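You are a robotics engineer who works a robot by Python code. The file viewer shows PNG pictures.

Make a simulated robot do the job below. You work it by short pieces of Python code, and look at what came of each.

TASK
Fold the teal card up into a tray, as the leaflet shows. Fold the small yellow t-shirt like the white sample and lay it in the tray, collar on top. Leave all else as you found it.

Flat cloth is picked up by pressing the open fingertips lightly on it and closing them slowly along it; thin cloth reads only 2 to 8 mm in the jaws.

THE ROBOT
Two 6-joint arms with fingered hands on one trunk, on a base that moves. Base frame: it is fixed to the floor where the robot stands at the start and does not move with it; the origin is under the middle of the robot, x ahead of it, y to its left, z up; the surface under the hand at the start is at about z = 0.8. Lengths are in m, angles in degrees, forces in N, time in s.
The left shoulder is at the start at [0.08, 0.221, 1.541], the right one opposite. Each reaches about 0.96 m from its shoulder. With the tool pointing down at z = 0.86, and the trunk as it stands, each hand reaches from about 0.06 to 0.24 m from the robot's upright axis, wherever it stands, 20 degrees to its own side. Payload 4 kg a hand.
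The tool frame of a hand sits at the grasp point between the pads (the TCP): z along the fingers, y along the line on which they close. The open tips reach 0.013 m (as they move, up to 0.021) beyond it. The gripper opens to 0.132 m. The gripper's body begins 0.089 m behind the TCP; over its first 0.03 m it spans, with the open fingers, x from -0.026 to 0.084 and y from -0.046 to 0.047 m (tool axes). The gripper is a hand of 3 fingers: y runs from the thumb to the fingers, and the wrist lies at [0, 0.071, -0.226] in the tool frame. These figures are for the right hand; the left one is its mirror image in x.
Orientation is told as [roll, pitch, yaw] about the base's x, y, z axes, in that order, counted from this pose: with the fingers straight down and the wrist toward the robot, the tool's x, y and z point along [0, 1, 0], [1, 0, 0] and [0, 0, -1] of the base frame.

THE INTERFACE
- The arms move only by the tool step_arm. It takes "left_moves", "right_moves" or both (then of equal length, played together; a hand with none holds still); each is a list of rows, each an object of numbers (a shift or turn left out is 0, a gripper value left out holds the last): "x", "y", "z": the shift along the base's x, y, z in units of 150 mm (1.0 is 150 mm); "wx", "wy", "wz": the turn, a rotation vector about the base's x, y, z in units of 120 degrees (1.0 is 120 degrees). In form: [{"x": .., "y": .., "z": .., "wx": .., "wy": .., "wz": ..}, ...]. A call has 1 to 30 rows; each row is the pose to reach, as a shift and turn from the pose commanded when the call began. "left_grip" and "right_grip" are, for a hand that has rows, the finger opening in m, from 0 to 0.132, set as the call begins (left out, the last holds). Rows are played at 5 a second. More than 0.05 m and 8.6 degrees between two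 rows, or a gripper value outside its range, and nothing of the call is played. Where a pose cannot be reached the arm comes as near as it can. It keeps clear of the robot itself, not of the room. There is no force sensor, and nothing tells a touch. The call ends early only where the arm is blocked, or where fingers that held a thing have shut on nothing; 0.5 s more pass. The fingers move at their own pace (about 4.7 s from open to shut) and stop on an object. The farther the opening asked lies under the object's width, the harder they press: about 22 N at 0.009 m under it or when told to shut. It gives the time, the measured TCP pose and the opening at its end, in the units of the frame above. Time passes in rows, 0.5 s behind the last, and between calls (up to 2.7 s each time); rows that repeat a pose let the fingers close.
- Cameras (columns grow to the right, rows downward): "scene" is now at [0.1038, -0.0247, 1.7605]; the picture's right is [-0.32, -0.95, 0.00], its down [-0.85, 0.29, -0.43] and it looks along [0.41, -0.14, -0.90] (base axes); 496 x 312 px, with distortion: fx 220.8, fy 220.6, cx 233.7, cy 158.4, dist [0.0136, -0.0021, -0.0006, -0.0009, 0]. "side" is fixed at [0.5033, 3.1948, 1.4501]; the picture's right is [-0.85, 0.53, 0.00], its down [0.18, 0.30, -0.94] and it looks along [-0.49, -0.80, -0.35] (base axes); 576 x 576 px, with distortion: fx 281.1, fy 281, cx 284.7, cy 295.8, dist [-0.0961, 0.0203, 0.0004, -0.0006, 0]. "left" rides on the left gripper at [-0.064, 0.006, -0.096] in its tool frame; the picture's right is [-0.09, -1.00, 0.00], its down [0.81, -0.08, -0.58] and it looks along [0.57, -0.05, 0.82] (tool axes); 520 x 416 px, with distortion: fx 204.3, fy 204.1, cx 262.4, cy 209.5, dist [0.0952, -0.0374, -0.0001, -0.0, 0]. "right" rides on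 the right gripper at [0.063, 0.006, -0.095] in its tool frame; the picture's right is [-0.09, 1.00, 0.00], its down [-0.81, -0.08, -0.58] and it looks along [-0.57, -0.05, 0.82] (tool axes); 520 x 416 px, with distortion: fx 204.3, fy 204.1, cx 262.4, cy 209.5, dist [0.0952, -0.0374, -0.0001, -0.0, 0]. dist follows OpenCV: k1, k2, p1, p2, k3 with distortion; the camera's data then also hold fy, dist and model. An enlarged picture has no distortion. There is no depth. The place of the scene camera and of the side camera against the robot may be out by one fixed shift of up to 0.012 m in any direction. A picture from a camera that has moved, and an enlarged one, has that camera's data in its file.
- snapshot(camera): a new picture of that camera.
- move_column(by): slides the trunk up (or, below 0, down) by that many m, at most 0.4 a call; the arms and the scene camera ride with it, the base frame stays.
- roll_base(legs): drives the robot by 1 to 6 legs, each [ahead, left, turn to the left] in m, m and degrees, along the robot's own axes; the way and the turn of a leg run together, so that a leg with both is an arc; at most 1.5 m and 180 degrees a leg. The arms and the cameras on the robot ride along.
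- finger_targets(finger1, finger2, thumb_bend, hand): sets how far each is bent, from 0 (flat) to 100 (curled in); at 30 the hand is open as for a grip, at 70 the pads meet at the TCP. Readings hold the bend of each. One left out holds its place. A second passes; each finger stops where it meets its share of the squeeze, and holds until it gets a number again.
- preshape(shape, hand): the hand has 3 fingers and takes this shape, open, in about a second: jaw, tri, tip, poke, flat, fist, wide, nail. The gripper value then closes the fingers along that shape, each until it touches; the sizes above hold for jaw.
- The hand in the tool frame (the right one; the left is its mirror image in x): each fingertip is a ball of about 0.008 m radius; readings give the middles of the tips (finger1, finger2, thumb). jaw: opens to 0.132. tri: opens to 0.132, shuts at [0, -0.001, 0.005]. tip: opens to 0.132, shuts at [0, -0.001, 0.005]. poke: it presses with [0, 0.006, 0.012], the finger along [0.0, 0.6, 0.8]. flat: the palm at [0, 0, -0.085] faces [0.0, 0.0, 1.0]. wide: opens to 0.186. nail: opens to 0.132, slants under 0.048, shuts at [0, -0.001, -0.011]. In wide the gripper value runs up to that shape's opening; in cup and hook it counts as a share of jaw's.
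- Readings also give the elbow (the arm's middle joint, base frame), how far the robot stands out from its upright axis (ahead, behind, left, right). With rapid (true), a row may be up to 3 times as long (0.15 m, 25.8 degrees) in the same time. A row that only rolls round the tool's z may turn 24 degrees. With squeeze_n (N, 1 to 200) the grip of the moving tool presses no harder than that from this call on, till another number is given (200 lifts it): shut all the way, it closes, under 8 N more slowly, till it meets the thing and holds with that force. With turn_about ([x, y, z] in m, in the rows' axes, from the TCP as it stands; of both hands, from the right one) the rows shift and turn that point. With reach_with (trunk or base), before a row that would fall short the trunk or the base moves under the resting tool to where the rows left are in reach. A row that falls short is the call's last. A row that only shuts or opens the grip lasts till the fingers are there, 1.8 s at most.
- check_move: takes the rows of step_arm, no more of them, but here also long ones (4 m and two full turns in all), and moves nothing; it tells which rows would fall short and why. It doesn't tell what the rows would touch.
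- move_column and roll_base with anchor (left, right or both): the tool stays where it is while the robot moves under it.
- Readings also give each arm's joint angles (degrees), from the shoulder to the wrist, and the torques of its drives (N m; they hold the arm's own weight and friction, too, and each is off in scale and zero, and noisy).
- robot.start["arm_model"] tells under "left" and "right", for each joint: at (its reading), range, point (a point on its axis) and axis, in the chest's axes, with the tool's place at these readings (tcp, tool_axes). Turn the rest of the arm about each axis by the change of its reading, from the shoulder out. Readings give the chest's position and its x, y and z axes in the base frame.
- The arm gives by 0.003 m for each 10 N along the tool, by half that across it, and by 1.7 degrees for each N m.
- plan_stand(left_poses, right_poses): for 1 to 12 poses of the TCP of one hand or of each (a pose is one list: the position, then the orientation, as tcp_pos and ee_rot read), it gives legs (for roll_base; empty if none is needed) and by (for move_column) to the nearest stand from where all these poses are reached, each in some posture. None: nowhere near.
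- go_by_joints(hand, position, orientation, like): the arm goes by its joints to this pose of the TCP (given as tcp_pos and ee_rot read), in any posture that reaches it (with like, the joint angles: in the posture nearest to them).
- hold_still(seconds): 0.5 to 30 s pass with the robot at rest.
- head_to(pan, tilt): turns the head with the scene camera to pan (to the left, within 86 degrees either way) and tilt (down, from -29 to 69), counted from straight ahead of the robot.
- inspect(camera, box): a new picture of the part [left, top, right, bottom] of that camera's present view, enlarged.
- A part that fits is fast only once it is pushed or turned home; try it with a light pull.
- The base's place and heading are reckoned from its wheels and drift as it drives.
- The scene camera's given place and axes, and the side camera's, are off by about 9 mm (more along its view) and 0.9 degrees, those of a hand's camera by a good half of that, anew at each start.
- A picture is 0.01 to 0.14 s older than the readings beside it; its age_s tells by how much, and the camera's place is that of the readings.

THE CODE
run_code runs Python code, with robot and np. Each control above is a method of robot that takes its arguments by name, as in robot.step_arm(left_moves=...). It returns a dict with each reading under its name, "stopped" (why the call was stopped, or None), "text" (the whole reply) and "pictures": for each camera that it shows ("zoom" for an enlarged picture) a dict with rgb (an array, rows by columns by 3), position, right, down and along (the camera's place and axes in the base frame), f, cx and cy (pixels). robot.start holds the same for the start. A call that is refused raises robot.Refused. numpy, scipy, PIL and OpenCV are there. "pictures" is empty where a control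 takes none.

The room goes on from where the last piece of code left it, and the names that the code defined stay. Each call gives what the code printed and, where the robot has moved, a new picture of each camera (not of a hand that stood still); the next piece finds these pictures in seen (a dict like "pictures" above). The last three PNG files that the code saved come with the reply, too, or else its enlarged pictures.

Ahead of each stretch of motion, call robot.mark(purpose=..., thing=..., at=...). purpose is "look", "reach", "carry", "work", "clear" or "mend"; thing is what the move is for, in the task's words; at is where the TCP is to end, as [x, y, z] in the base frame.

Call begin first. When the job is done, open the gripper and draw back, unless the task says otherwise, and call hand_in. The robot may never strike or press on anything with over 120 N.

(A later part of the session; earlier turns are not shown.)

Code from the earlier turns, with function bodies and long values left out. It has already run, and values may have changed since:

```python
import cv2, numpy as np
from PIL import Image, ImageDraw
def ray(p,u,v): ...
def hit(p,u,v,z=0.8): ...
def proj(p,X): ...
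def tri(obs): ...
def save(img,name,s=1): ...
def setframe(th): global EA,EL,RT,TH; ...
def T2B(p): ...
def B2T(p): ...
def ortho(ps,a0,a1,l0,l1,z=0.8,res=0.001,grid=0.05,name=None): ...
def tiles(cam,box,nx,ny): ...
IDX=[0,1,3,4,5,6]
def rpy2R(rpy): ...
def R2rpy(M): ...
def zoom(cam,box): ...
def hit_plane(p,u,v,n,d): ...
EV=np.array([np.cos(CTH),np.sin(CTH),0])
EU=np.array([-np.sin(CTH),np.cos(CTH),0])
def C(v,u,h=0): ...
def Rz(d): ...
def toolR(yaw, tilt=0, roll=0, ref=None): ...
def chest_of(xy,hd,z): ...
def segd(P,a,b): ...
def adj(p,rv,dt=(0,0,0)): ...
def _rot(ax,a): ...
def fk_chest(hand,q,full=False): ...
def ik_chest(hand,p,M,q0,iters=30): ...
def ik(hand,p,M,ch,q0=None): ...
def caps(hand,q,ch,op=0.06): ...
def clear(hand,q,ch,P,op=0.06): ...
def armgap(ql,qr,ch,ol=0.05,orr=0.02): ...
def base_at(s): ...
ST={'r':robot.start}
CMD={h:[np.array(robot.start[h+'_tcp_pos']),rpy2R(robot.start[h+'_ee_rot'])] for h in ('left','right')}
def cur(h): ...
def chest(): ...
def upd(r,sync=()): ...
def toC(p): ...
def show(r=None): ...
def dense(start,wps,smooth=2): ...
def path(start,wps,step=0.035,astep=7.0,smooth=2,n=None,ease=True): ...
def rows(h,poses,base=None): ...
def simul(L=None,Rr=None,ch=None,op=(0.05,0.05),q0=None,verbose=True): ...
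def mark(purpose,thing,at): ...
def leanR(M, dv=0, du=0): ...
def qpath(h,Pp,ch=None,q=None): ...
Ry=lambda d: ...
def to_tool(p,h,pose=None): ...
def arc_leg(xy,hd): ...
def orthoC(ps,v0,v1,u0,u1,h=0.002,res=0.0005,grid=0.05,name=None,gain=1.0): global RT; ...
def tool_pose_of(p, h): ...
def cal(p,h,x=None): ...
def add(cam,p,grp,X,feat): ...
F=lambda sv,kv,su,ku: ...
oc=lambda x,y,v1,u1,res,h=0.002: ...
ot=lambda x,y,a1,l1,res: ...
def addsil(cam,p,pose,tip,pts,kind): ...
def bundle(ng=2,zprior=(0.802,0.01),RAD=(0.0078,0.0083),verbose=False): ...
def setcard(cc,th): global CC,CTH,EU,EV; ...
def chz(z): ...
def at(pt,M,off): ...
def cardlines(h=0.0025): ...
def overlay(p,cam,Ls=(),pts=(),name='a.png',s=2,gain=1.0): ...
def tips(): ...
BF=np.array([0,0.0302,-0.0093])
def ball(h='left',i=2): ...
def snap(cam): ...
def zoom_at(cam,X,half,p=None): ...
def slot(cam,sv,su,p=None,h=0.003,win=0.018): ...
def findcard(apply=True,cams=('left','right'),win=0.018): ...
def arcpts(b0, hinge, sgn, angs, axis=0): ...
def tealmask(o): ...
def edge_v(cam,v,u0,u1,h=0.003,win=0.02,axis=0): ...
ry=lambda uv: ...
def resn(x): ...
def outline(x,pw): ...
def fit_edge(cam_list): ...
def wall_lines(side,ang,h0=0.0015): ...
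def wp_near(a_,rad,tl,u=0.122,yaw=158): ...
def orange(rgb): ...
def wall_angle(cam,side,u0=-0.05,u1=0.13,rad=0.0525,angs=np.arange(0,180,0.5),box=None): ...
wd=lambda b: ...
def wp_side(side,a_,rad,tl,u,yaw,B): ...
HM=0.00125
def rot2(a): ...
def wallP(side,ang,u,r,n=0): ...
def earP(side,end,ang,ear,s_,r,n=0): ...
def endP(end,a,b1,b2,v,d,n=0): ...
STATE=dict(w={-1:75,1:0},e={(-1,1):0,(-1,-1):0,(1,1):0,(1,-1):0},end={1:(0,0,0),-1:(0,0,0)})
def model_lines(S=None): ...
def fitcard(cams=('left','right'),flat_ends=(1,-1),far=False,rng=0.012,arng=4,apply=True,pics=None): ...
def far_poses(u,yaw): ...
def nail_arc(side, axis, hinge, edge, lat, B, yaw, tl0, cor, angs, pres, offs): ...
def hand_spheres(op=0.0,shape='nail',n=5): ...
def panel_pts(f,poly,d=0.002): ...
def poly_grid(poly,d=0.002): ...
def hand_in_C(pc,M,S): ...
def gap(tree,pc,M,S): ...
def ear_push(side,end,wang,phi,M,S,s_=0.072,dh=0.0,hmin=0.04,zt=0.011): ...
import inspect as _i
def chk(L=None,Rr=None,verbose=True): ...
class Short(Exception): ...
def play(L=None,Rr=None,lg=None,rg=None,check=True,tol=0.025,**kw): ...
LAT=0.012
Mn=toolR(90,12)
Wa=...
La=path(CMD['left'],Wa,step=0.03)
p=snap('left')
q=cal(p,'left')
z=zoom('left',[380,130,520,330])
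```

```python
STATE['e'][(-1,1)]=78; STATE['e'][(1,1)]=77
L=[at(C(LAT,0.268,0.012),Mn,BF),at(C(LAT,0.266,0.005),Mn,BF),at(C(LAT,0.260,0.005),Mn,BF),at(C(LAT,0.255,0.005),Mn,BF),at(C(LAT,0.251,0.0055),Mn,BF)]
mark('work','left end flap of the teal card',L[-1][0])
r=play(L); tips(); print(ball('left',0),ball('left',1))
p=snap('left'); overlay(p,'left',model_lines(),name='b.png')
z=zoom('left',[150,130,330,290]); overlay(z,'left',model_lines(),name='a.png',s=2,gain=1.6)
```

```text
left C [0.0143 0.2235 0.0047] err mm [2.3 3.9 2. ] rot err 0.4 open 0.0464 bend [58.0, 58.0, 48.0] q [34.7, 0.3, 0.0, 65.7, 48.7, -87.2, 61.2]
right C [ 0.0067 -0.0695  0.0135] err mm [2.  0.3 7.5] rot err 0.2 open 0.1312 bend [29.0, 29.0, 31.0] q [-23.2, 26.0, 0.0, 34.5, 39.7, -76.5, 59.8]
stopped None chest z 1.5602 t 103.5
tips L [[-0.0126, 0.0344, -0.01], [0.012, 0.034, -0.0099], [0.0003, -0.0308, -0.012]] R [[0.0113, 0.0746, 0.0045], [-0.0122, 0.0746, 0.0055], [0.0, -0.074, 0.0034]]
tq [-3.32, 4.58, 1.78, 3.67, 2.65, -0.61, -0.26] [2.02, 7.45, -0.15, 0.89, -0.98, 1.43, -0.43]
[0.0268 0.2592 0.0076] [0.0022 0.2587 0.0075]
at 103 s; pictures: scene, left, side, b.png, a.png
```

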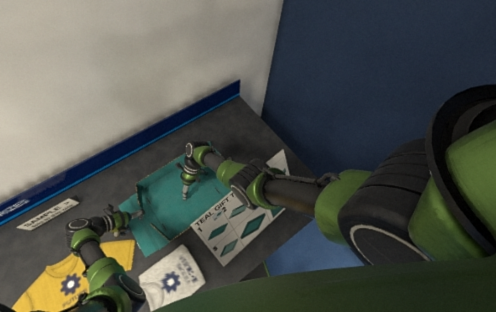

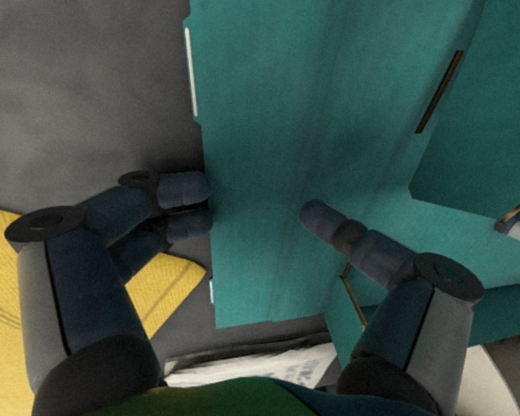

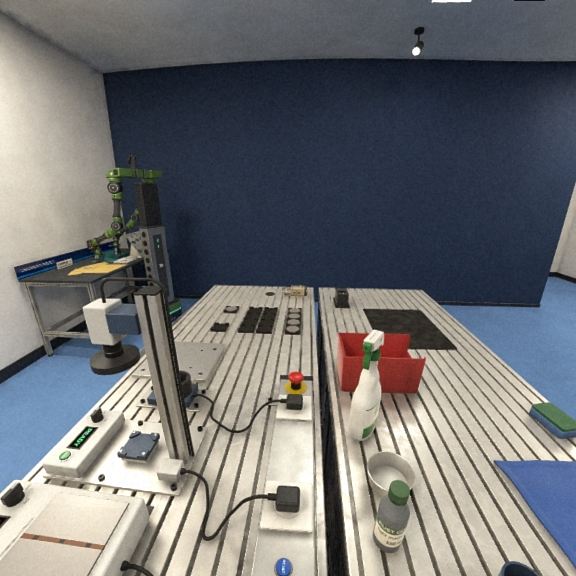

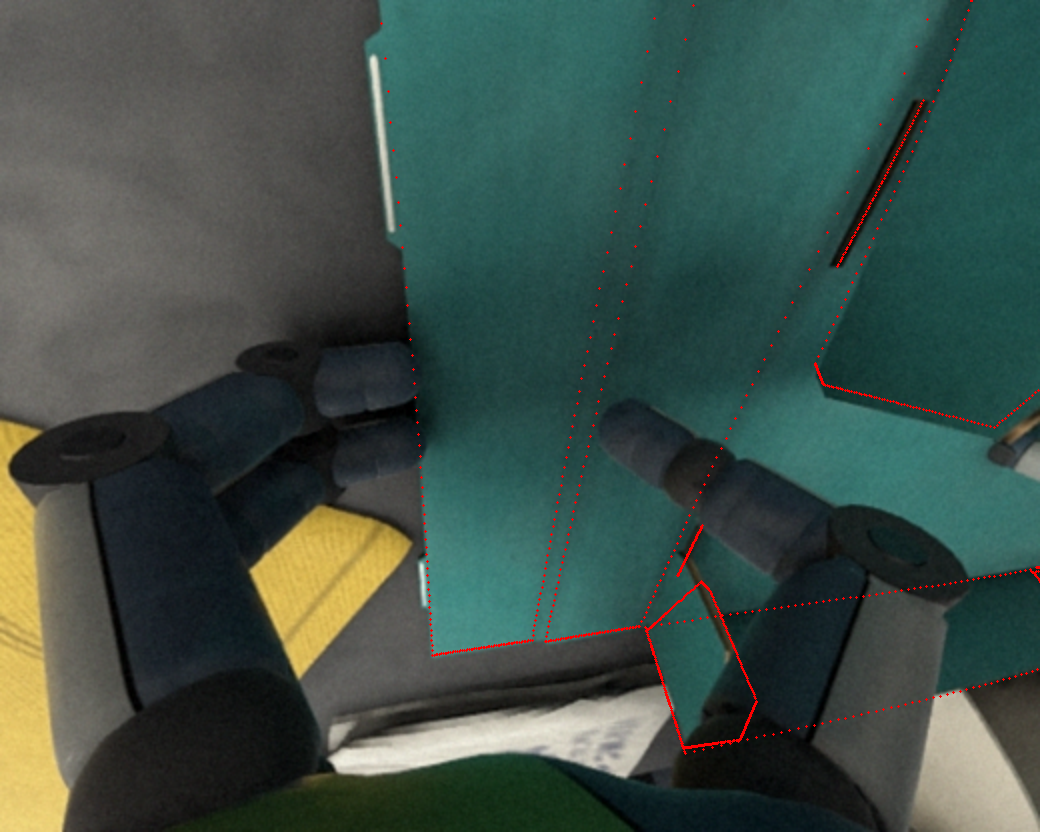

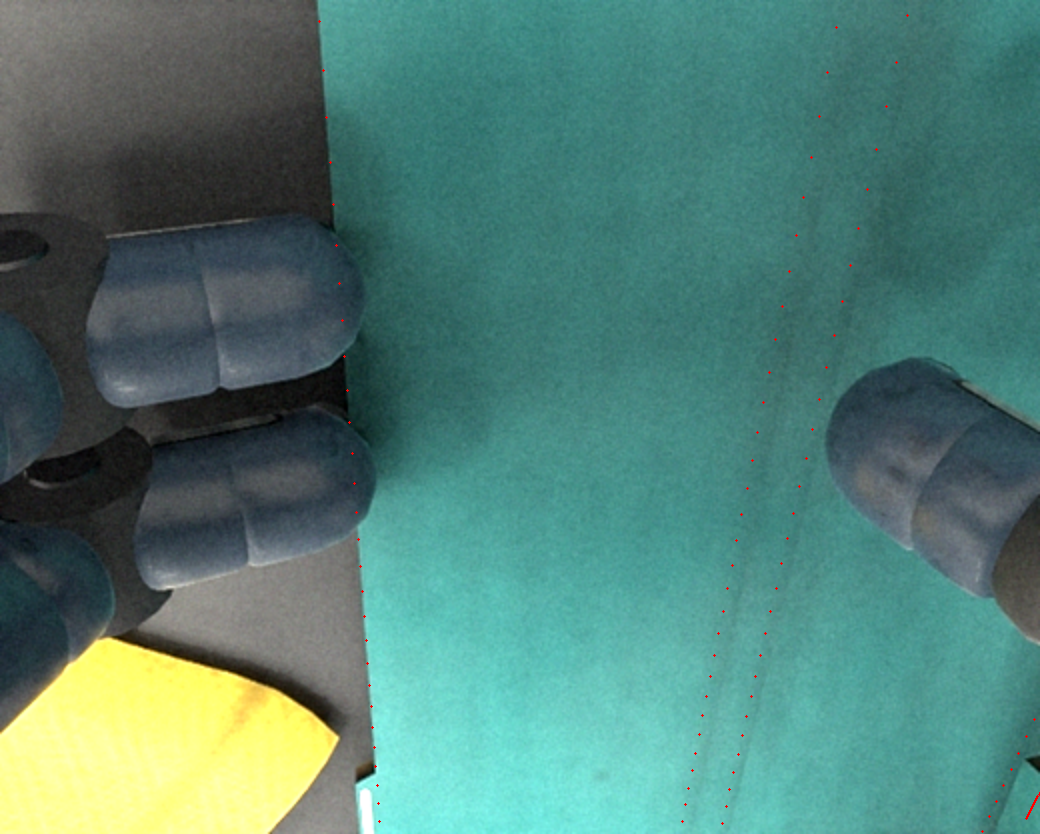

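```python
angs=[3,9,17,26,35,44,52]; pres=[0.010,0.010,0.010,0.010,0.009,0.008,0.007]
L=nail_arc(1,1,0.2015,0.2546,LAT,BF,90,12,0.55,angs,pres,(0.0055,0.0065))
print([ (toC(p+M@BF)[1:]).round(4) for p,M in L])
mark('work','left end flap of the teal card',L[-1][0])
r=play(L); tips(); print(ball('left',0),ball('left',1))
STATE['end'][1]=(0,26,26)
p=snap('left'); overlay(p,'left',model_lines(),name='b.png')
```

```text
[array([0.2498, 0.0104]), array([0.2489, 0.0156]), array([0.2468, 0.0223]), array([0.2433, 0.0295]), array([0.2396, 0.0364]), array([0.2349, 0.0428]), array([0.2299, 0.0478])]
left C [0.015  0.2069 0.033 ] err mm [3.  3.3 2.7] rot err 0.5 open 0.0435 bend [61.0, 61.0, 48.0] q [12.5, -5.9, 0.0, 82.9, 23.7, -75.5, 89.7]
right C [ 0.0078 -0.0724  0.0139] err mm [ 3.1 -2.6  7.9] rot err 0.3 open 0.1315 bend [30.0, 30.0, 30.0] q [-23.0, 26.2, 0.0, 34.4, 39.5, -76.6, 59.5]
stopped None chest z 1.5603 t 105.6
tips L [[-0.0117, 0.0292, -0.0116], [0.0122, 0.0288, -0.0105], [0.0003, -0.0308, -0.012]] R [[0.0117, 0.0734, 0.0052], [-0.0119, 0.0742, 0.0044], [0.0, -0.074, 0.0034]]
tq [-4.8, 3.08, 0.48, 3.54, 4.15, -0.26, 0.1] [-1.7, 6.99, -0.15, -0.53, 0.64, 0.75, -0.44]
[0.0266 0.2315 0.0527] [0.0027 0.2315 0.0513]
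at 106 s; pictures: scene, right, left, side, b.png
```

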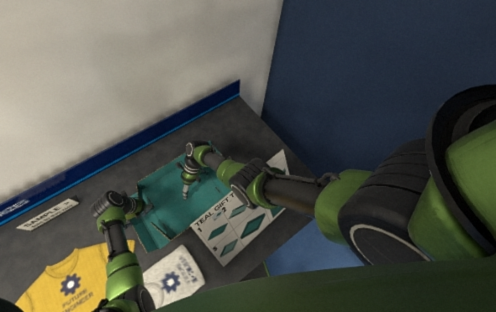

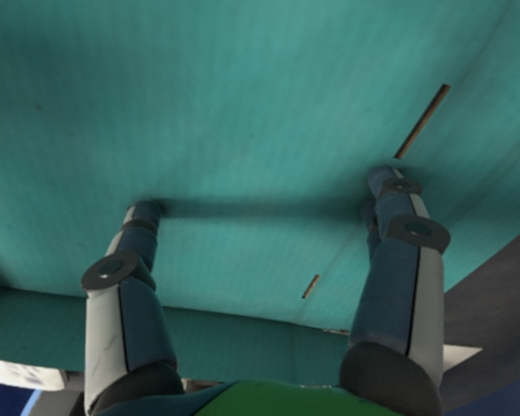

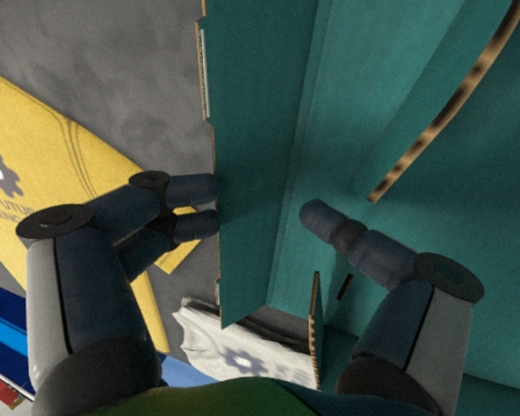

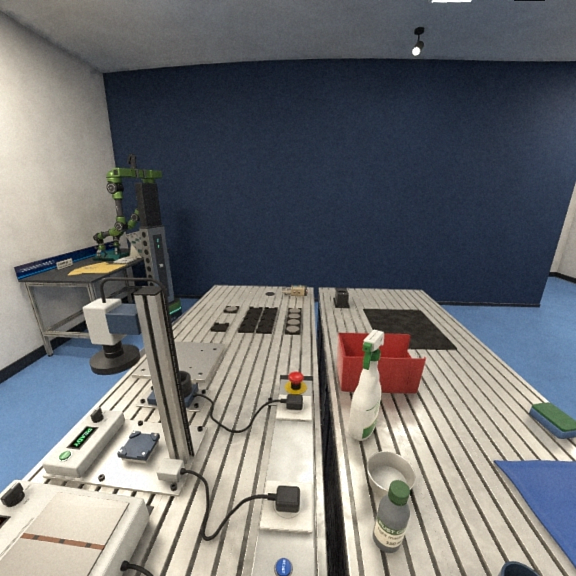

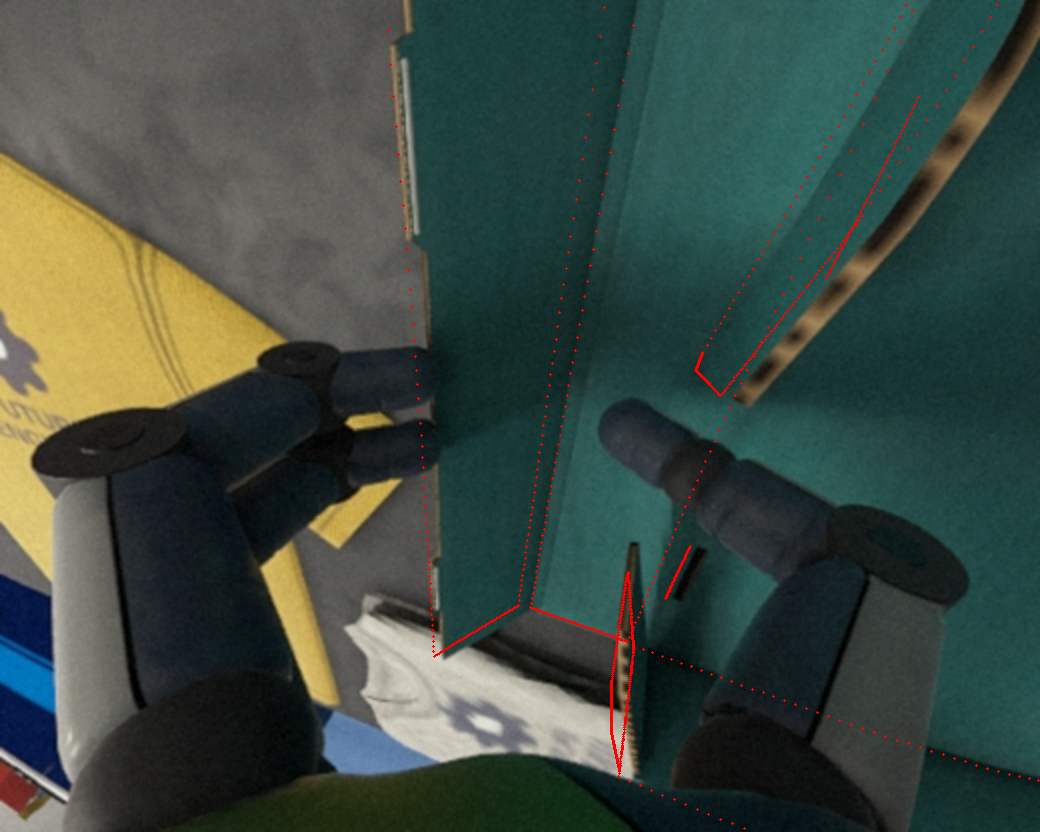

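```python
W=[at(C(LAT,0.243,0.053),toolR(90,-9),BF),at(C(LAT,0.262,0.042),toolR(90,2),BF),at(C(LAT,0.269,0.024),toolR(90,11),BF),at(C(LAT,0.262,0.0105),toolR(90,15),BF)]
L=path(CMD['left'],W,step=0.02)
print([ (toC(p+M@BF)[1:]).round(4) for p,M in L])
mark('work','left end flap of the teal card',L[-1][0])
r=play(L); print(ball('left',0),ball('left',1))
STATE['end'][1]=(0,12.5,12.5)
p=snap('left'); overlay(p,'left',model_lines(),name='b.png')
```

```text
[array([0.2372, 0.0507]), array([0.2468, 0.0503]), array([0.2573, 0.0443]), array([0.2649, 0.0347]), array([0.2673, 0.0226]), array([0.262 , 0.0105])]
left C [0.0127 0.2299 0.0096] err mm [ 0.7 -0.5  0.3] rot err 0.4 open 0.0442 bend [61.0, 60.0, 48.0] q [38.0, 1.3, 0.0, 64.2, 50.3, -90.8, 59.1]
right C [ 0.0083 -0.073   0.014 ] err mm [ 3.5 -3.2  8. ] rot err 0.3 open 0.1318 bend [30.0, 30.0, 24.0] q [-23.0, 26.1, 0.0, 34.7, 39.5, -76.7, 59.7]
stopped None chest z 1.5602 t 108.4
[0.0251 0.2621 0.012 ] [0.0005 0.2618 0.0127]
at 108 s; pictures: scene, left, side, b.png
```

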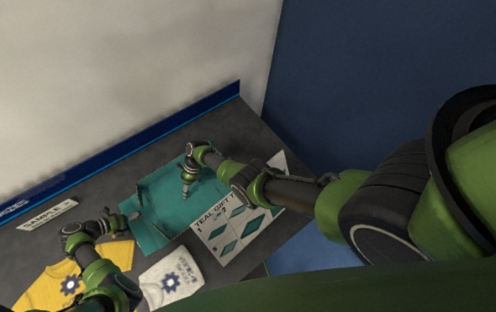

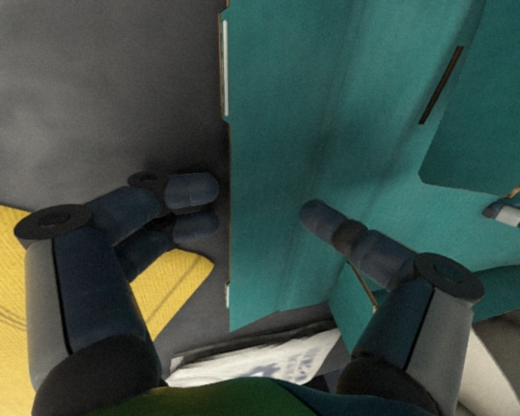

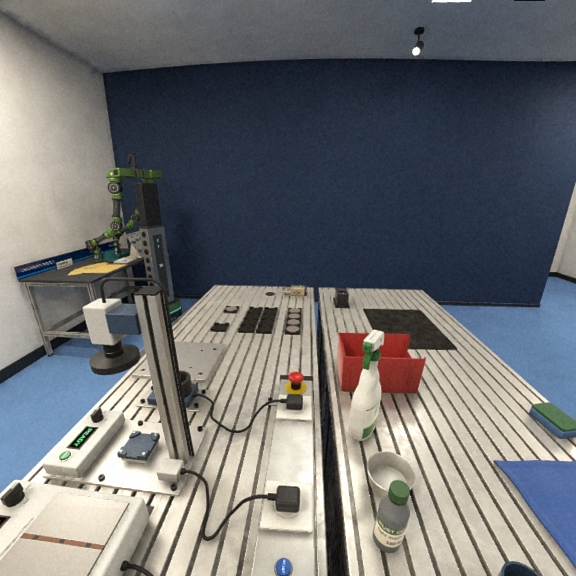

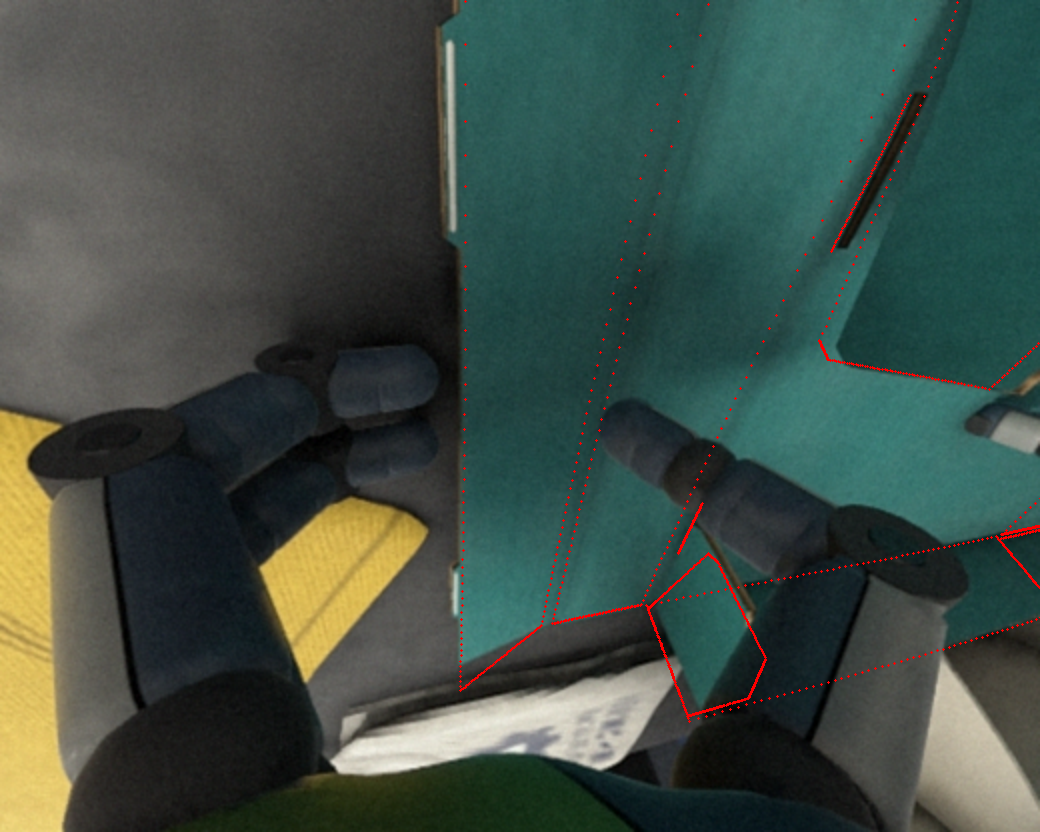

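```python
fitcard(cams=('left','right'),flat_ends=(-1,),rng=0.004,arng=1)
z=zoom('left',[200,280,340,370]); qz=cal(z,'left'); 
Ls=[]
for b in (0,10,20):
    STATE['end'][1]=(0,b/2,b/2); Ls+=model_lines()[-4:]if False else [[C(*endP(1,0,b/2,b/2,-0.1335,0.0608)),C(*endP(1,0,b/2,b/2,-0.1308,0.1101))]]
overlay(z,'left',Ls,pts=[C(*endP(1,0,b/2,b/2,-0.1308,0.1101)) for b in (0,5,10,15,20,25)],name='a.png',s=2)
z=zoom('scene',[110,190,170,260]); save(z,'b.png') if False else Image.fromarray(z['rgb']).resize((z['rgb'].shape[1]*2,z['rgb'].shape[0]*2)).save('b.png')
```

```text
fitcard [ 0.9 -4.9] 0.24 score 82.7
at 108 s; pictures: a.png, b.png
```

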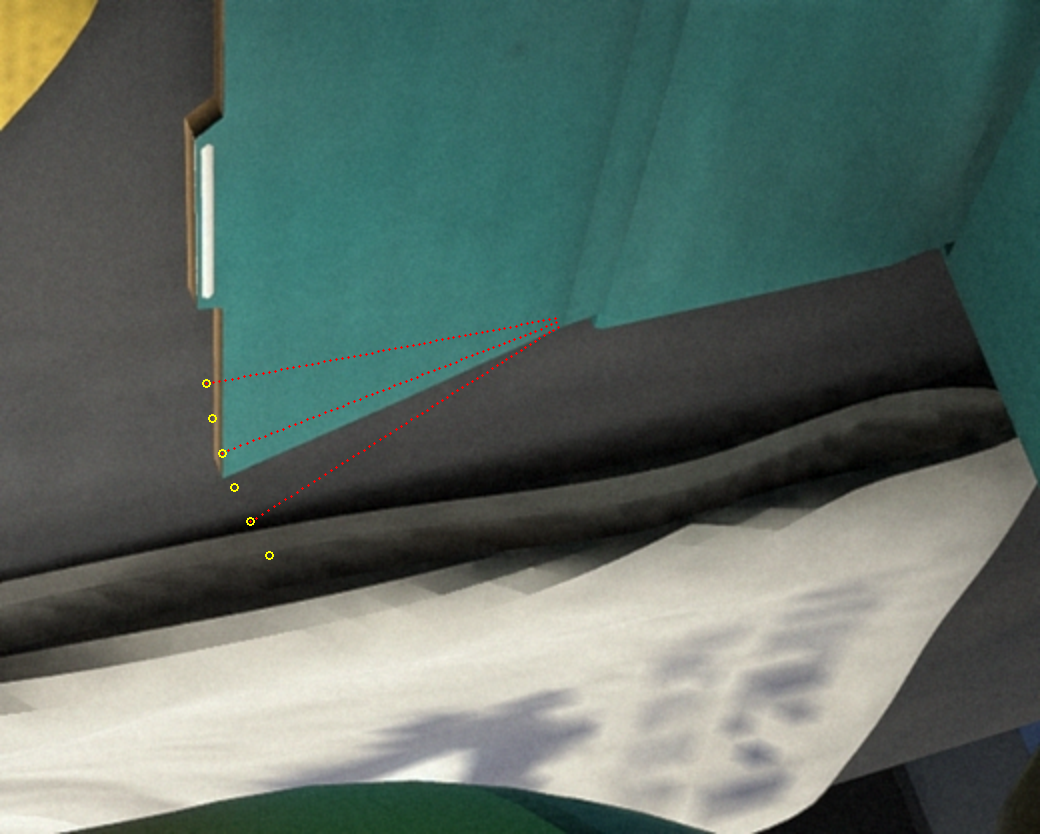

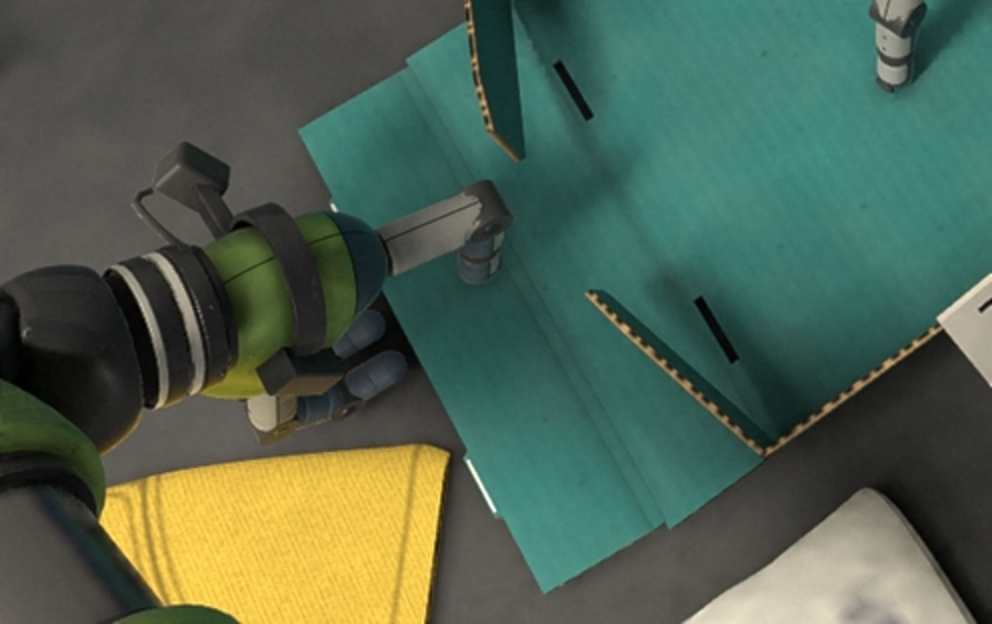

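```python
def flapball(end,A,b,r_,v=0.0,n=0.0093):
    return endP(end,A,b*0.53,b*0.47,v,0.0608+r_,-n)
pts=[np.array([LAT,0.2605,0.0075]),np.array([LAT,0.2545,0.008]),np.array([LAT,0.2015+0.0525*np.cos(0.3),HM+0.0525*np.sin(0.3)])]
cfg=[(10,35,0.046),(28,45,0.045),(42,60,0.044),(40,80,0.043),(31,100,0.042),(22,118,0.041),(17,130,0.040)]
pts+=[flapball(1,*c,v=LAT-0.001*i) for i,c in enumerate(cfg)]
tl=[15,15,15,15,16,18,21,24,27,30]
print(np.array(pts).round(4))
W=[at(C(*p_),toolR(90,t_),BF) for p_,t_ in zip(pts,tl)]
L=W[:3]+path(W[2],W[3:],step=0.018,smooth=1)
print(len(L)); chk(L); simul(L,None,op=(0.044,0.132))
```

```text
[[0.012  0.2605 0.0075]
 [0.012  0.2545 0.008 ]
 [0.012  0.2517 0.0168]
 [0.012  0.2427 0.04  ]
 [0.011  0.2183 0.0724]
 [0.01   0.1862 0.089 ]
 [0.009  0.173  0.0848]
 [0.008  0.1706 0.0739]
 [0.007  0.1694 0.062 ]
 [0.006  0.1677 0.0538]]
13
check: ok
n 13 bad [] {'l-leaf': (0.178, 'elb', 10), 'l-board': (0.23, 'cam', 0), 'arms': (0.091, 't2/t', 12)} maxjump {'left': 6} end q {'left': array([ 30.,  -3.,  71.,  67., -92.,  66.]), 'right': array([-23.,  26.,  35.,  40., -77.,  60.])}
at 108 s; pictures: scene, side
```

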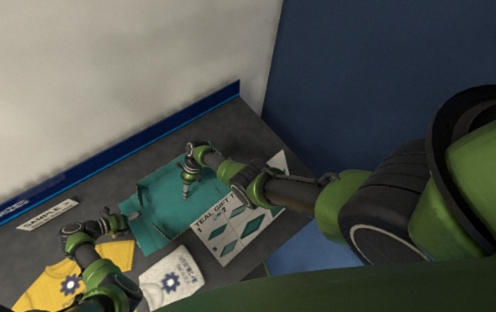

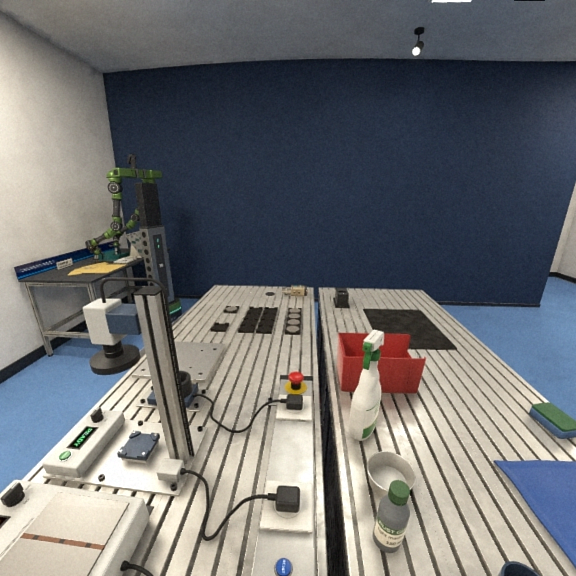

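```python
pts=[np.array([LAT,0.2605,0.0065]),np.array([LAT,0.2535,0.007]),np.array([LAT,0.2015+0.051*np.cos(0.3),HM+0.051*np.sin(0.3)])]
cfg=[(8,36,0.041),(25,48,0.039),(38,63,0.038),(37,82,0.038),(30,100,0.039),(22,118,0.040),(17,130,0.040)]
pts+=[flapball(1,*c,v=LAT-0.001*i) for i,c in enumerate(cfg)]
W=[at(C(*p_),toolR(90,t_),BF) for p_,t_ in zip(pts,tl)]
L=W[:3]+path(W[2],W[3:],step=0.018,smooth=1)
mark('work','left end flap of the teal card',L[-1][0])
r=play(L); print(ball('left',0),ball('left',1))
STATE['end'][1]=(17,69,61)
p=snap('left'); overlay(p,'left',model_lines(),name='b.png')
def bigz(cam,box,name,s=2,gain=1.0):
    z=zoom(cam,box); im=np.clip(z['rgb']*gain,0,255).astype(np.uint8); Image.fromarray(im).resize((int(im.shape[1]*s),int(im.shape[0]*s)),Image.BICUBIC).save(name); return z
bigz('scene',[105,180,195,260],'a.png')
```

```text
left C [0.0076 0.1394 0.0653] err mm [1.6 2.5 4.5] rot err 0.4 open 0.0422 bend [64.0, 64.0, 48.0] q [30.1, -3.2, 0.0, 72.3, 66.7, -93.2, 66.3]
right C [ 0.007  -0.0678  0.0135] err mm [ 3.4 -2.9  7.5] rot err 0.4 open 0.1312 bend [30.0, 30.0, 30.0] q [-23.0, 26.3, 0.0, 34.2, 39.4, -76.4, 59.5]
stopped None chest z 1.5603 t 111.4
[0.0195 0.1682 0.0638] [-0.0048  0.1683  0.0639]
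at 111 s; pictures: scene, left, side, b.png, a.png
```

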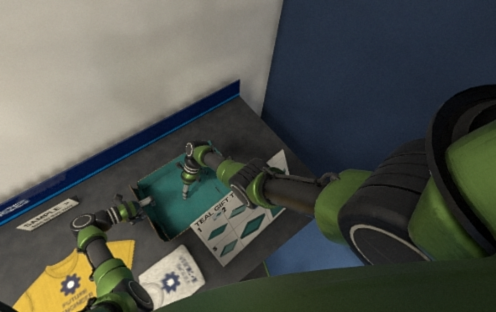

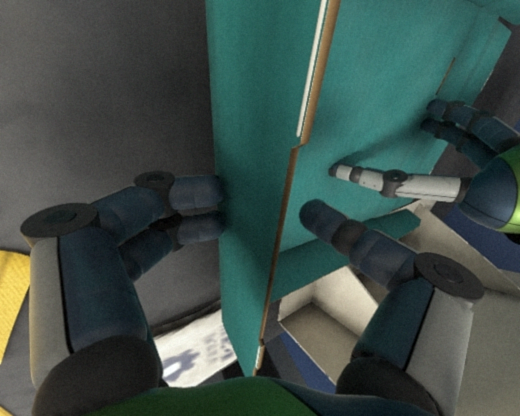

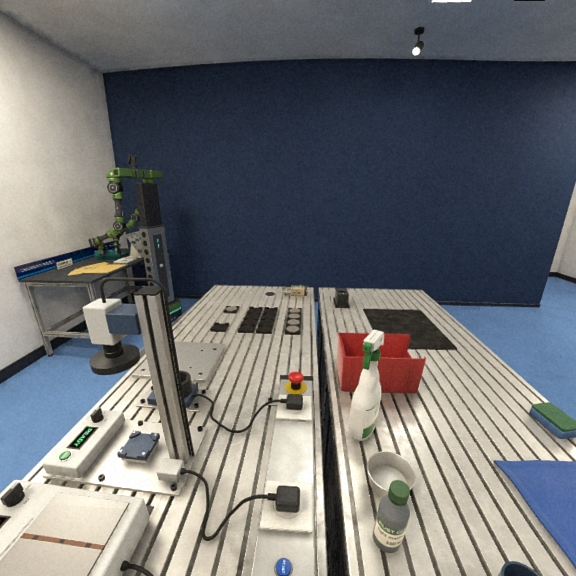

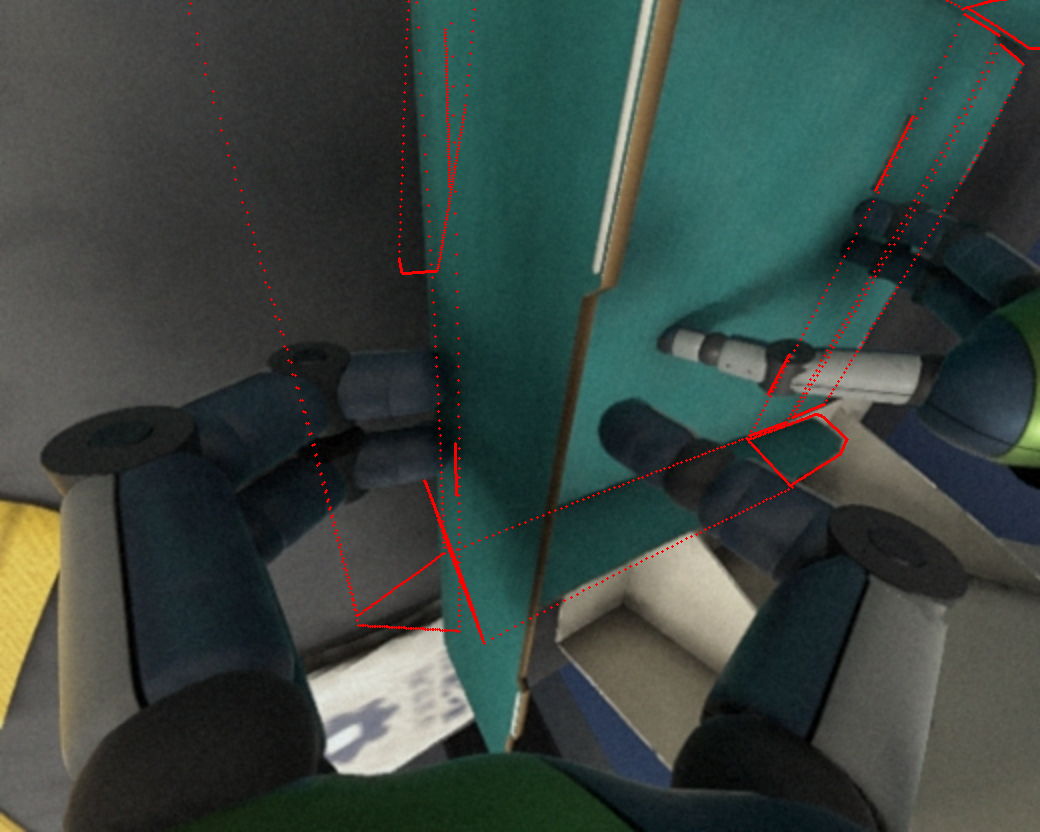

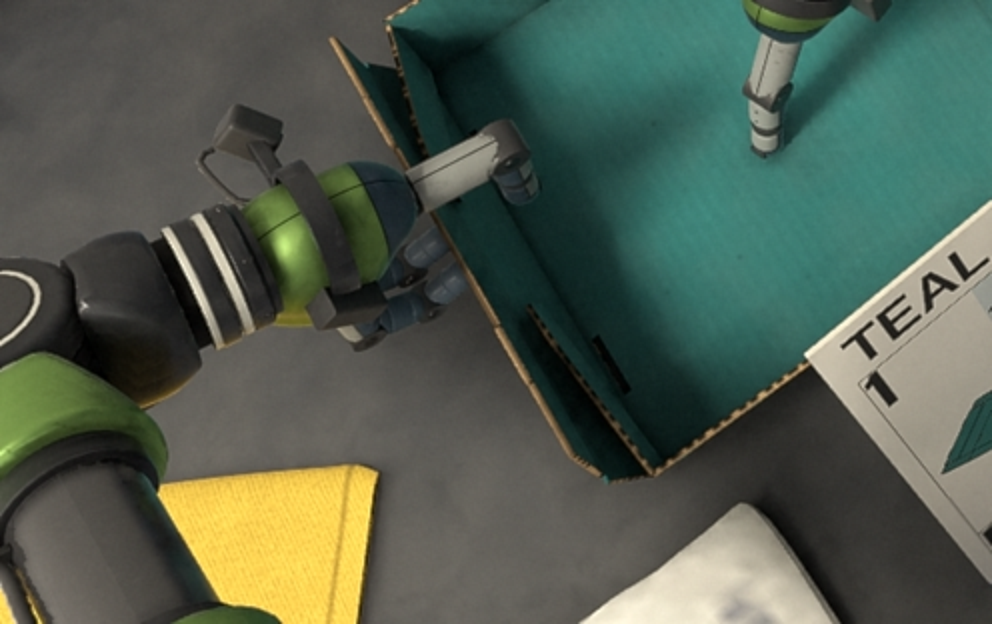

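```python
q=cal(p,'left')
# flap edge points and crease points picked in the left picture
from scipy.optimize import least_squares
def dist_line(q,px,P0,P1):
    o,rr=ray(q,px[0],px[1]); d=P1-P0; d/=np.linalg.norm(d); n=np.cross(rr,d); n/=np.linalg.norm(n); return (P0-o)@n
edge=[(583,330),(560,480),(540,600),(525,670)]; cre=[(410,50),(418,150),(428,270)]
corner=(507,752)
def res(x):
    A,b=x; o=[]
    for px in edge: o.append(dist_line(q,(px[0]/2-.5,px[1]/2-.5),C(*endP(1,A,b/2,b/2,-0.1,0.1101,-0.00125)),C(*endP(1,A,b/2,b/2,0.1,0.1101,-0.00125))))
    for px in cre: o.append(dist_line(q,(px[0]/2-.5,px[1]/2-.5),C(*endP(1,A,b/2,b/2,-0.1,0.0535,-0.00125)),C(*endP(1,A,b/2,b/2,0.1,0.0535,-0.00125))))
    return np.array(o)*1000
s=least_squares(res,[70,35]); print(s.x,res(s.x).round(1))
A,b=s.x; STATE['end'][1]=(A,b/2,b/2); STATE['e'][(1,1)]=84; STATE['e'][(-1,1)]=84
overlay(p,'left',model_lines(),name='b.png')
z=zoom('right',[0,150,200,400]); overlay(z,'right',model_lines(),name='a.png',s=2,gain=1.3)
tips()
```

```text
[71.2922 25.238 ] [ 0.5 -0.2 -0.5  0.1  0.3  0.1 -0.4]
tips L [[-0.0119, 0.0258, -0.0129], [0.0124, 0.0258, -0.0131], [0.0003, -0.0308, -0.012]] R [[0.0117, 0.0734, 0.0052], [-0.0119, 0.0742, 0.0044], [0.0002, -0.075, 0.0047]]
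tq [-0.85, 3.31, 0.81, 3.62, 0.59, 0.12, -0.17] [-1.95, 6.67, -0.01, 0.03, 0.47, 0.48, -0.26]
at 111 s; pictures: b.png, a.png
```

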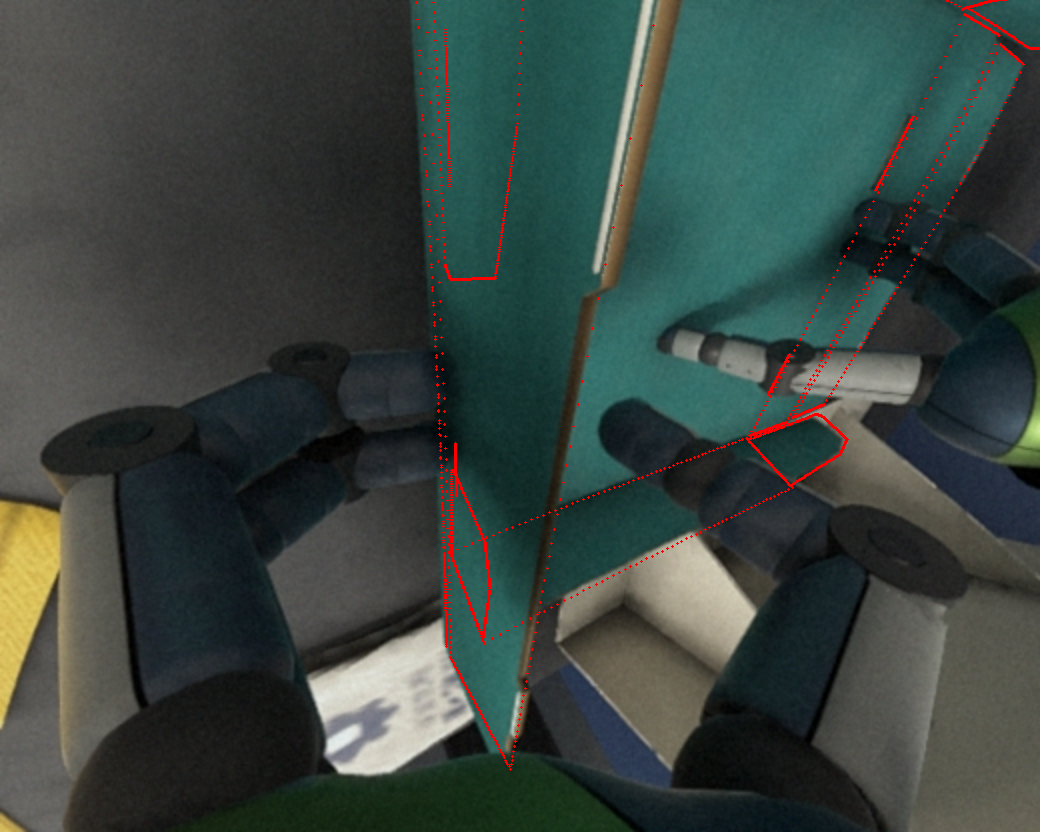

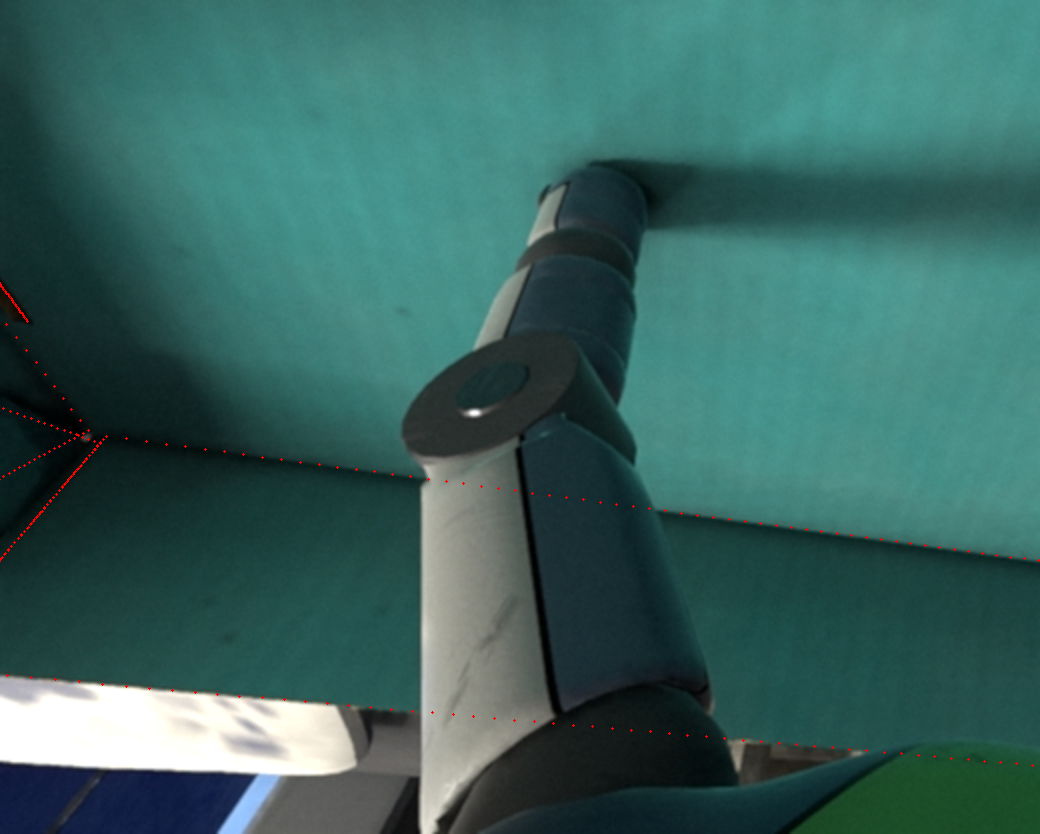

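```python
q0=np.array(ST['r']['left_joint angles'],float)
for tl in (60,66,72,78):
    for ro in (-20,0,15,30):
        for yw in (90,105,120):
            P=at(C(0,0.150,0.046),toolR(yw,tl,ro),np.array([0,0.04,0.005]))
            qq=q0
            for p_,M_ in path(CMD['left'],[P]): qq,ok=ik('left',p_,M_,chest(),qq)
            y=P[1][:,1]; print(tl,ro,yw,ok,qq[IDX].round(0),'chord %.0f'%np.degrees(np.arctan2(-y[2],y@EU)),'yv %.2f'%(y@EV),'x',np.round([P[1][:,0]@EV,P[1][:,0]@EU,P[1][2,0]],2))
```

```text
60 -20 90 False [  34.   16.   34.   77. -115.   59.] chord 60 yv 0.00 x [-0.94  0.3   0.17]
60 -20 105 False [  38.   26.    7.   79. -110.   43.] chord 61 yv -0.13 x [-0.98  0.04  0.17]
60 -20 120 True [  41.    7.   39.   92. -104.   57.] chord 63 yv -0.25 x [-0.96 -0.21  0.17]
60 0 90 True [  39.   12.   33.   82. -112.   46.] chord 60 yv 0.00 x [-1.  0.  0.]
60 0 105 True [  42.    1.   48.   92. -103.   50.] chord 61 yv -0.13 x [-0.97 -0.26  0.  ]
60 0 120 True [ 42.  -8.  58. 102. -91.  50.] chord 63 yv -0.25 x [-0.87 -0.5   0.  ]
60 15 90 True [  42.    1.   47.   90. -106.   42.] chord 60 yv 0.00 x [-0.97 -0.22 -0.13]
60 15 105 True [ 42.  -8.  57. 100. -95.  42.] chord 61 yv -0.13 x [-0.87 -0.47 -0.13]
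60 15 120 True [ 37. -15.  63. 113. -81.  36.] chord 63 yv -0.25 x [-0.72 -0.68 -0.13]
60 30 90 True [  43.   -6.   52.   98. -100.   32.] chord 60 yv 0.00 x [-0.87 -0.43 -0.25]
60 30 105 True [ 38. -14.  59. 112. -87.  27.] chord 61 yv -0.13 x [-0.72 -0.64 -0.25]
60 30 120 True [ 22. -19.  63. 137. -70.  13.] chord 63 yv -0.25 x [-0.53 -0.81 -0.25]
66 -20 90 False [  35.   19.   27.   78. -115.   55.] chord 66 yv 0.00 x [-0.94  0.31  0.14]
66 -20 105 False [  39.   15.   28.   86. -115.   54.] chord 67 yv -0.11 x [-0.99  0.06  0.14]
66 -20 120 True [  43.   17.   17.   91. -110.   44.] chord 69 yv -0.20 x [-0.97 -0.2   0.14]
66 0 90 False [  40.   15.   26.   84. -115.   42.] chord 66 yv 0.00 x [-1.  0.  0.]
66 0 105 True [  43.    7.   35.   93. -108.   44.] chord 67 yv -0.11 x [-0.97 -0.26  0.  ]
66 0 120 True [ 44.  -4.  48. 104. -98.  45.] chord 69 yv -0.20 x [-0.87 -0.5   0.  ]
66 15 90 True [  44.    7.   33.   91. -111.   36.] chord 66 yv 0.00 x [-0.97 -0.24 -0.11]
66 15 105 True [  44.   -4.   47.  102. -101.   38.] chord 67 yv -0.11 x [-0.87 -0.48 -0.11]
66 15 120 True [ 40. -12.  55. 116. -89.  33.] chord 69 yv -0.20 x [-0.72 -0.69 -0.11]
66 30 90 True [  45.   -2.   42.  100. -106.   30.] chord 66 yv 0.00 x [-0.87 -0.46 -0.2 ]
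66 30 105 True [ 40. -10.  51. 114. -94.  26.] chord 67 yv -0.11 x [-0.72 -0.67 -0.2 ]
66 30 120 True [ 25. -16.  55. 139. -79.  13.] chord 69 yv -0.20 x [-0.52 -0.83 -0.2 ]
72 -20 90 False [  36.   27.    9.   78. -115.   45.] chord 72 yv 0.00 x [-0.94  0.33  0.11]
72 -20 105 False [  40.   12.   33.   90. -115.   56.] chord 73 yv -0.08 x [-0.99  0.07  0.11]
72 -20 120 False [  44.   11.   27.   95. -115.   48.] chord 74 yv -0.15 x [-0.98 -0.19  0.11]
72 0 90 False [  41.   14.   27.   87. -115.   44.] chord 72 yv 0.00 x [-1.  0.  0.]
72 0 105 False [  44.   12.   22.   94. -114.   37.] chord 73 yv -0.08 x [-0.97 -0.26  0.  ]
72 0 120 True [  45.    2.   34.  105. -106.   38.] chord 74 yv -0.15 x [-0.87 -0.5   0.  ]
72 15 90 False [  45.   13.   20.   91. -115.   31.] chord 72 yv 0.00 x [-0.97 -0.25 -0.08]
72 15 105 True [  46.    3.   32.  103. -108.   32.] chord 73 yv -0.08 x [-0.87 -0.49 -0.08]
72 15 120 True [ 42.  -7.  43. 118. -97.  29.] chord 74 yv -0.15 x [-0.71 -0.7  -0.08]
72 30 90 True [  46.    6.   24.  100. -112.   24.] chord 72 yv 0.00 x [-0.87 -0.48 -0.15]
72 30 105 True [  42.   -5.   39.  116. -101.   23.] chord 73 yv -0.08 x [-0.71 -0.68 -0.15]
72 30 120 True [ 27. -12.  45. 140. -89.  13.] chord 74 yv -0.15 x [-0.51 -0.84 -0.15]
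78 -20 90 False [  37.   29.    2.   78. -115.   41.] chord 78 yv 0.00 x [-0.94  0.33  0.07]
78 -20 105 False [  41.   11.   33.   93. -115.   56.] chord 78 yv -0.05 x [-0.99  0.08  0.07]
78 -20 120 False [  44.   10.   27.   97. -115.   47.] chord 80 yv -0.10 x [-0.98 -0.18  0.07]
78 0 90 False [  42.   24.    4.   85. -115.   33.] chord 78 yv 0.00 x [-1.  0.  0.]
78 0 105 False [  45.   19.    7.   93. -115.   30.] chord 78 yv -0.05 x [-0.97 -0.26  0.  ]
78 0 120 False [  46.    8.   20.  106. -113.   31.] chord 80 yv -0.10 x [-0.87 -0.5   0.  ]
78 15 90 False [  45.   19.    6.   92. -115.   26.] chord 78 yv 0.00 x [-0.97 -0.25 -0.05]
78 15 105 False [  46.    5.   26.  105. -113.   31.] chord 78 yv -0.05 x [-0.87 -0.49 -0.05]
78 15 120 True [  43.    1.   25.  119. -107.   22.] chord 80 yv -0.10 x [-0.71 -0.7  -0.05]
78 30 90 False [  46.   14.    8.  100. -115.   18.] chord 78 yv 0.00 x [-0.87 -0.49 -0.1 ]
78 30 105 False [  43.    7.   12.  115. -112.   13.] chord 78 yv -0.05 x [-0.71 -0.7  -0.1 ]
78 30 120 True [  28.   -5.   30.  142. -100.   10.] chord 80 yv -0.10 x [-0.51 -0.86 -0.1 ]
at 111 s; pictures: none, as the robot has not moved
```

```python
P=at(C(0.004,0.178,0.064),toolR(95,36),BF)
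L=path(CMD['left'],[P],n=2)
mark('work','left end wall of the teal card',P[0])
r=play(L)
r=upd(robot.preshape(shape='jaw',hand='left')); show(); tips(); print(ball('left',0),ball('left',1),ball('left',2))
STATE['end'][1]=(30,11,11)
p=snap('left'); overlay(p,'left',model_lines(),name='b.png')
bigz('scene',[105,180,195,260],'a.png')
```

```text
left C [0.0074 0.1476 0.0741] err mm [ 0.8 -0.6 -0.1] rot err 0.2 open 0.0477 bend [58.0, 57.0, 48.0] q [35.3, -4.0, 0.0, 71.0, 72.4, -95.2, 64.6]
right C [ 0.0071 -0.068   0.0136] err mm [ 3.5 -3.1  7.6] rot err 0.5 open 0.1318 bend [30.0, 30.0, 30.0] q [-23.1, 26.0, 0.0, 34.8, 39.3, -76.6, 59.8]
stopped None chest z 1.5601 t 112.5
left C [0.0072 0.1478 0.0746] err mm [ 0.6 -0.4  0.4] rot err 0.2 open 0.129 bend [30.0, 30.0, 31.0] q [35.3, -4.0, 0.0, 71.1, 72.4, -95.2, 64.7]
right C [ 0.0071 -0.068   0.0137] err mm [ 3.5 -3.1  7.7] rot err 0.4 open 0.1318 bend [30.0, 30.0, 29.0] q [-23.1, 26.0, 0.0, 34.7, 39.4, -76.6, 59.7]
stopped None chest z 1.5602 t 113.5
tips L [[-0.0122, 0.0746, 0.005], [0.0116, 0.0738, 0.0046], [0.0004, -0.0707, 0.0053]] R [[0.0117, 0.0734, 0.0052], [-0.0119, 0.0742, 0.0044], [0.0002, -0.075, 0.0047]]
tq [0.07, 5.84, 0.32, 6.75, 1.16, -0.38, -0.16] [-0.94, 6.86, -0.32, -0.33, 0.37, 0.9, -0.43]
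[0.0144 0.2061 0.0267] [-0.0093  0.2036  0.0275] [0.012  0.0877 0.1119]
at 113 s; pictures: scene, left, side, b.png, a.png
```

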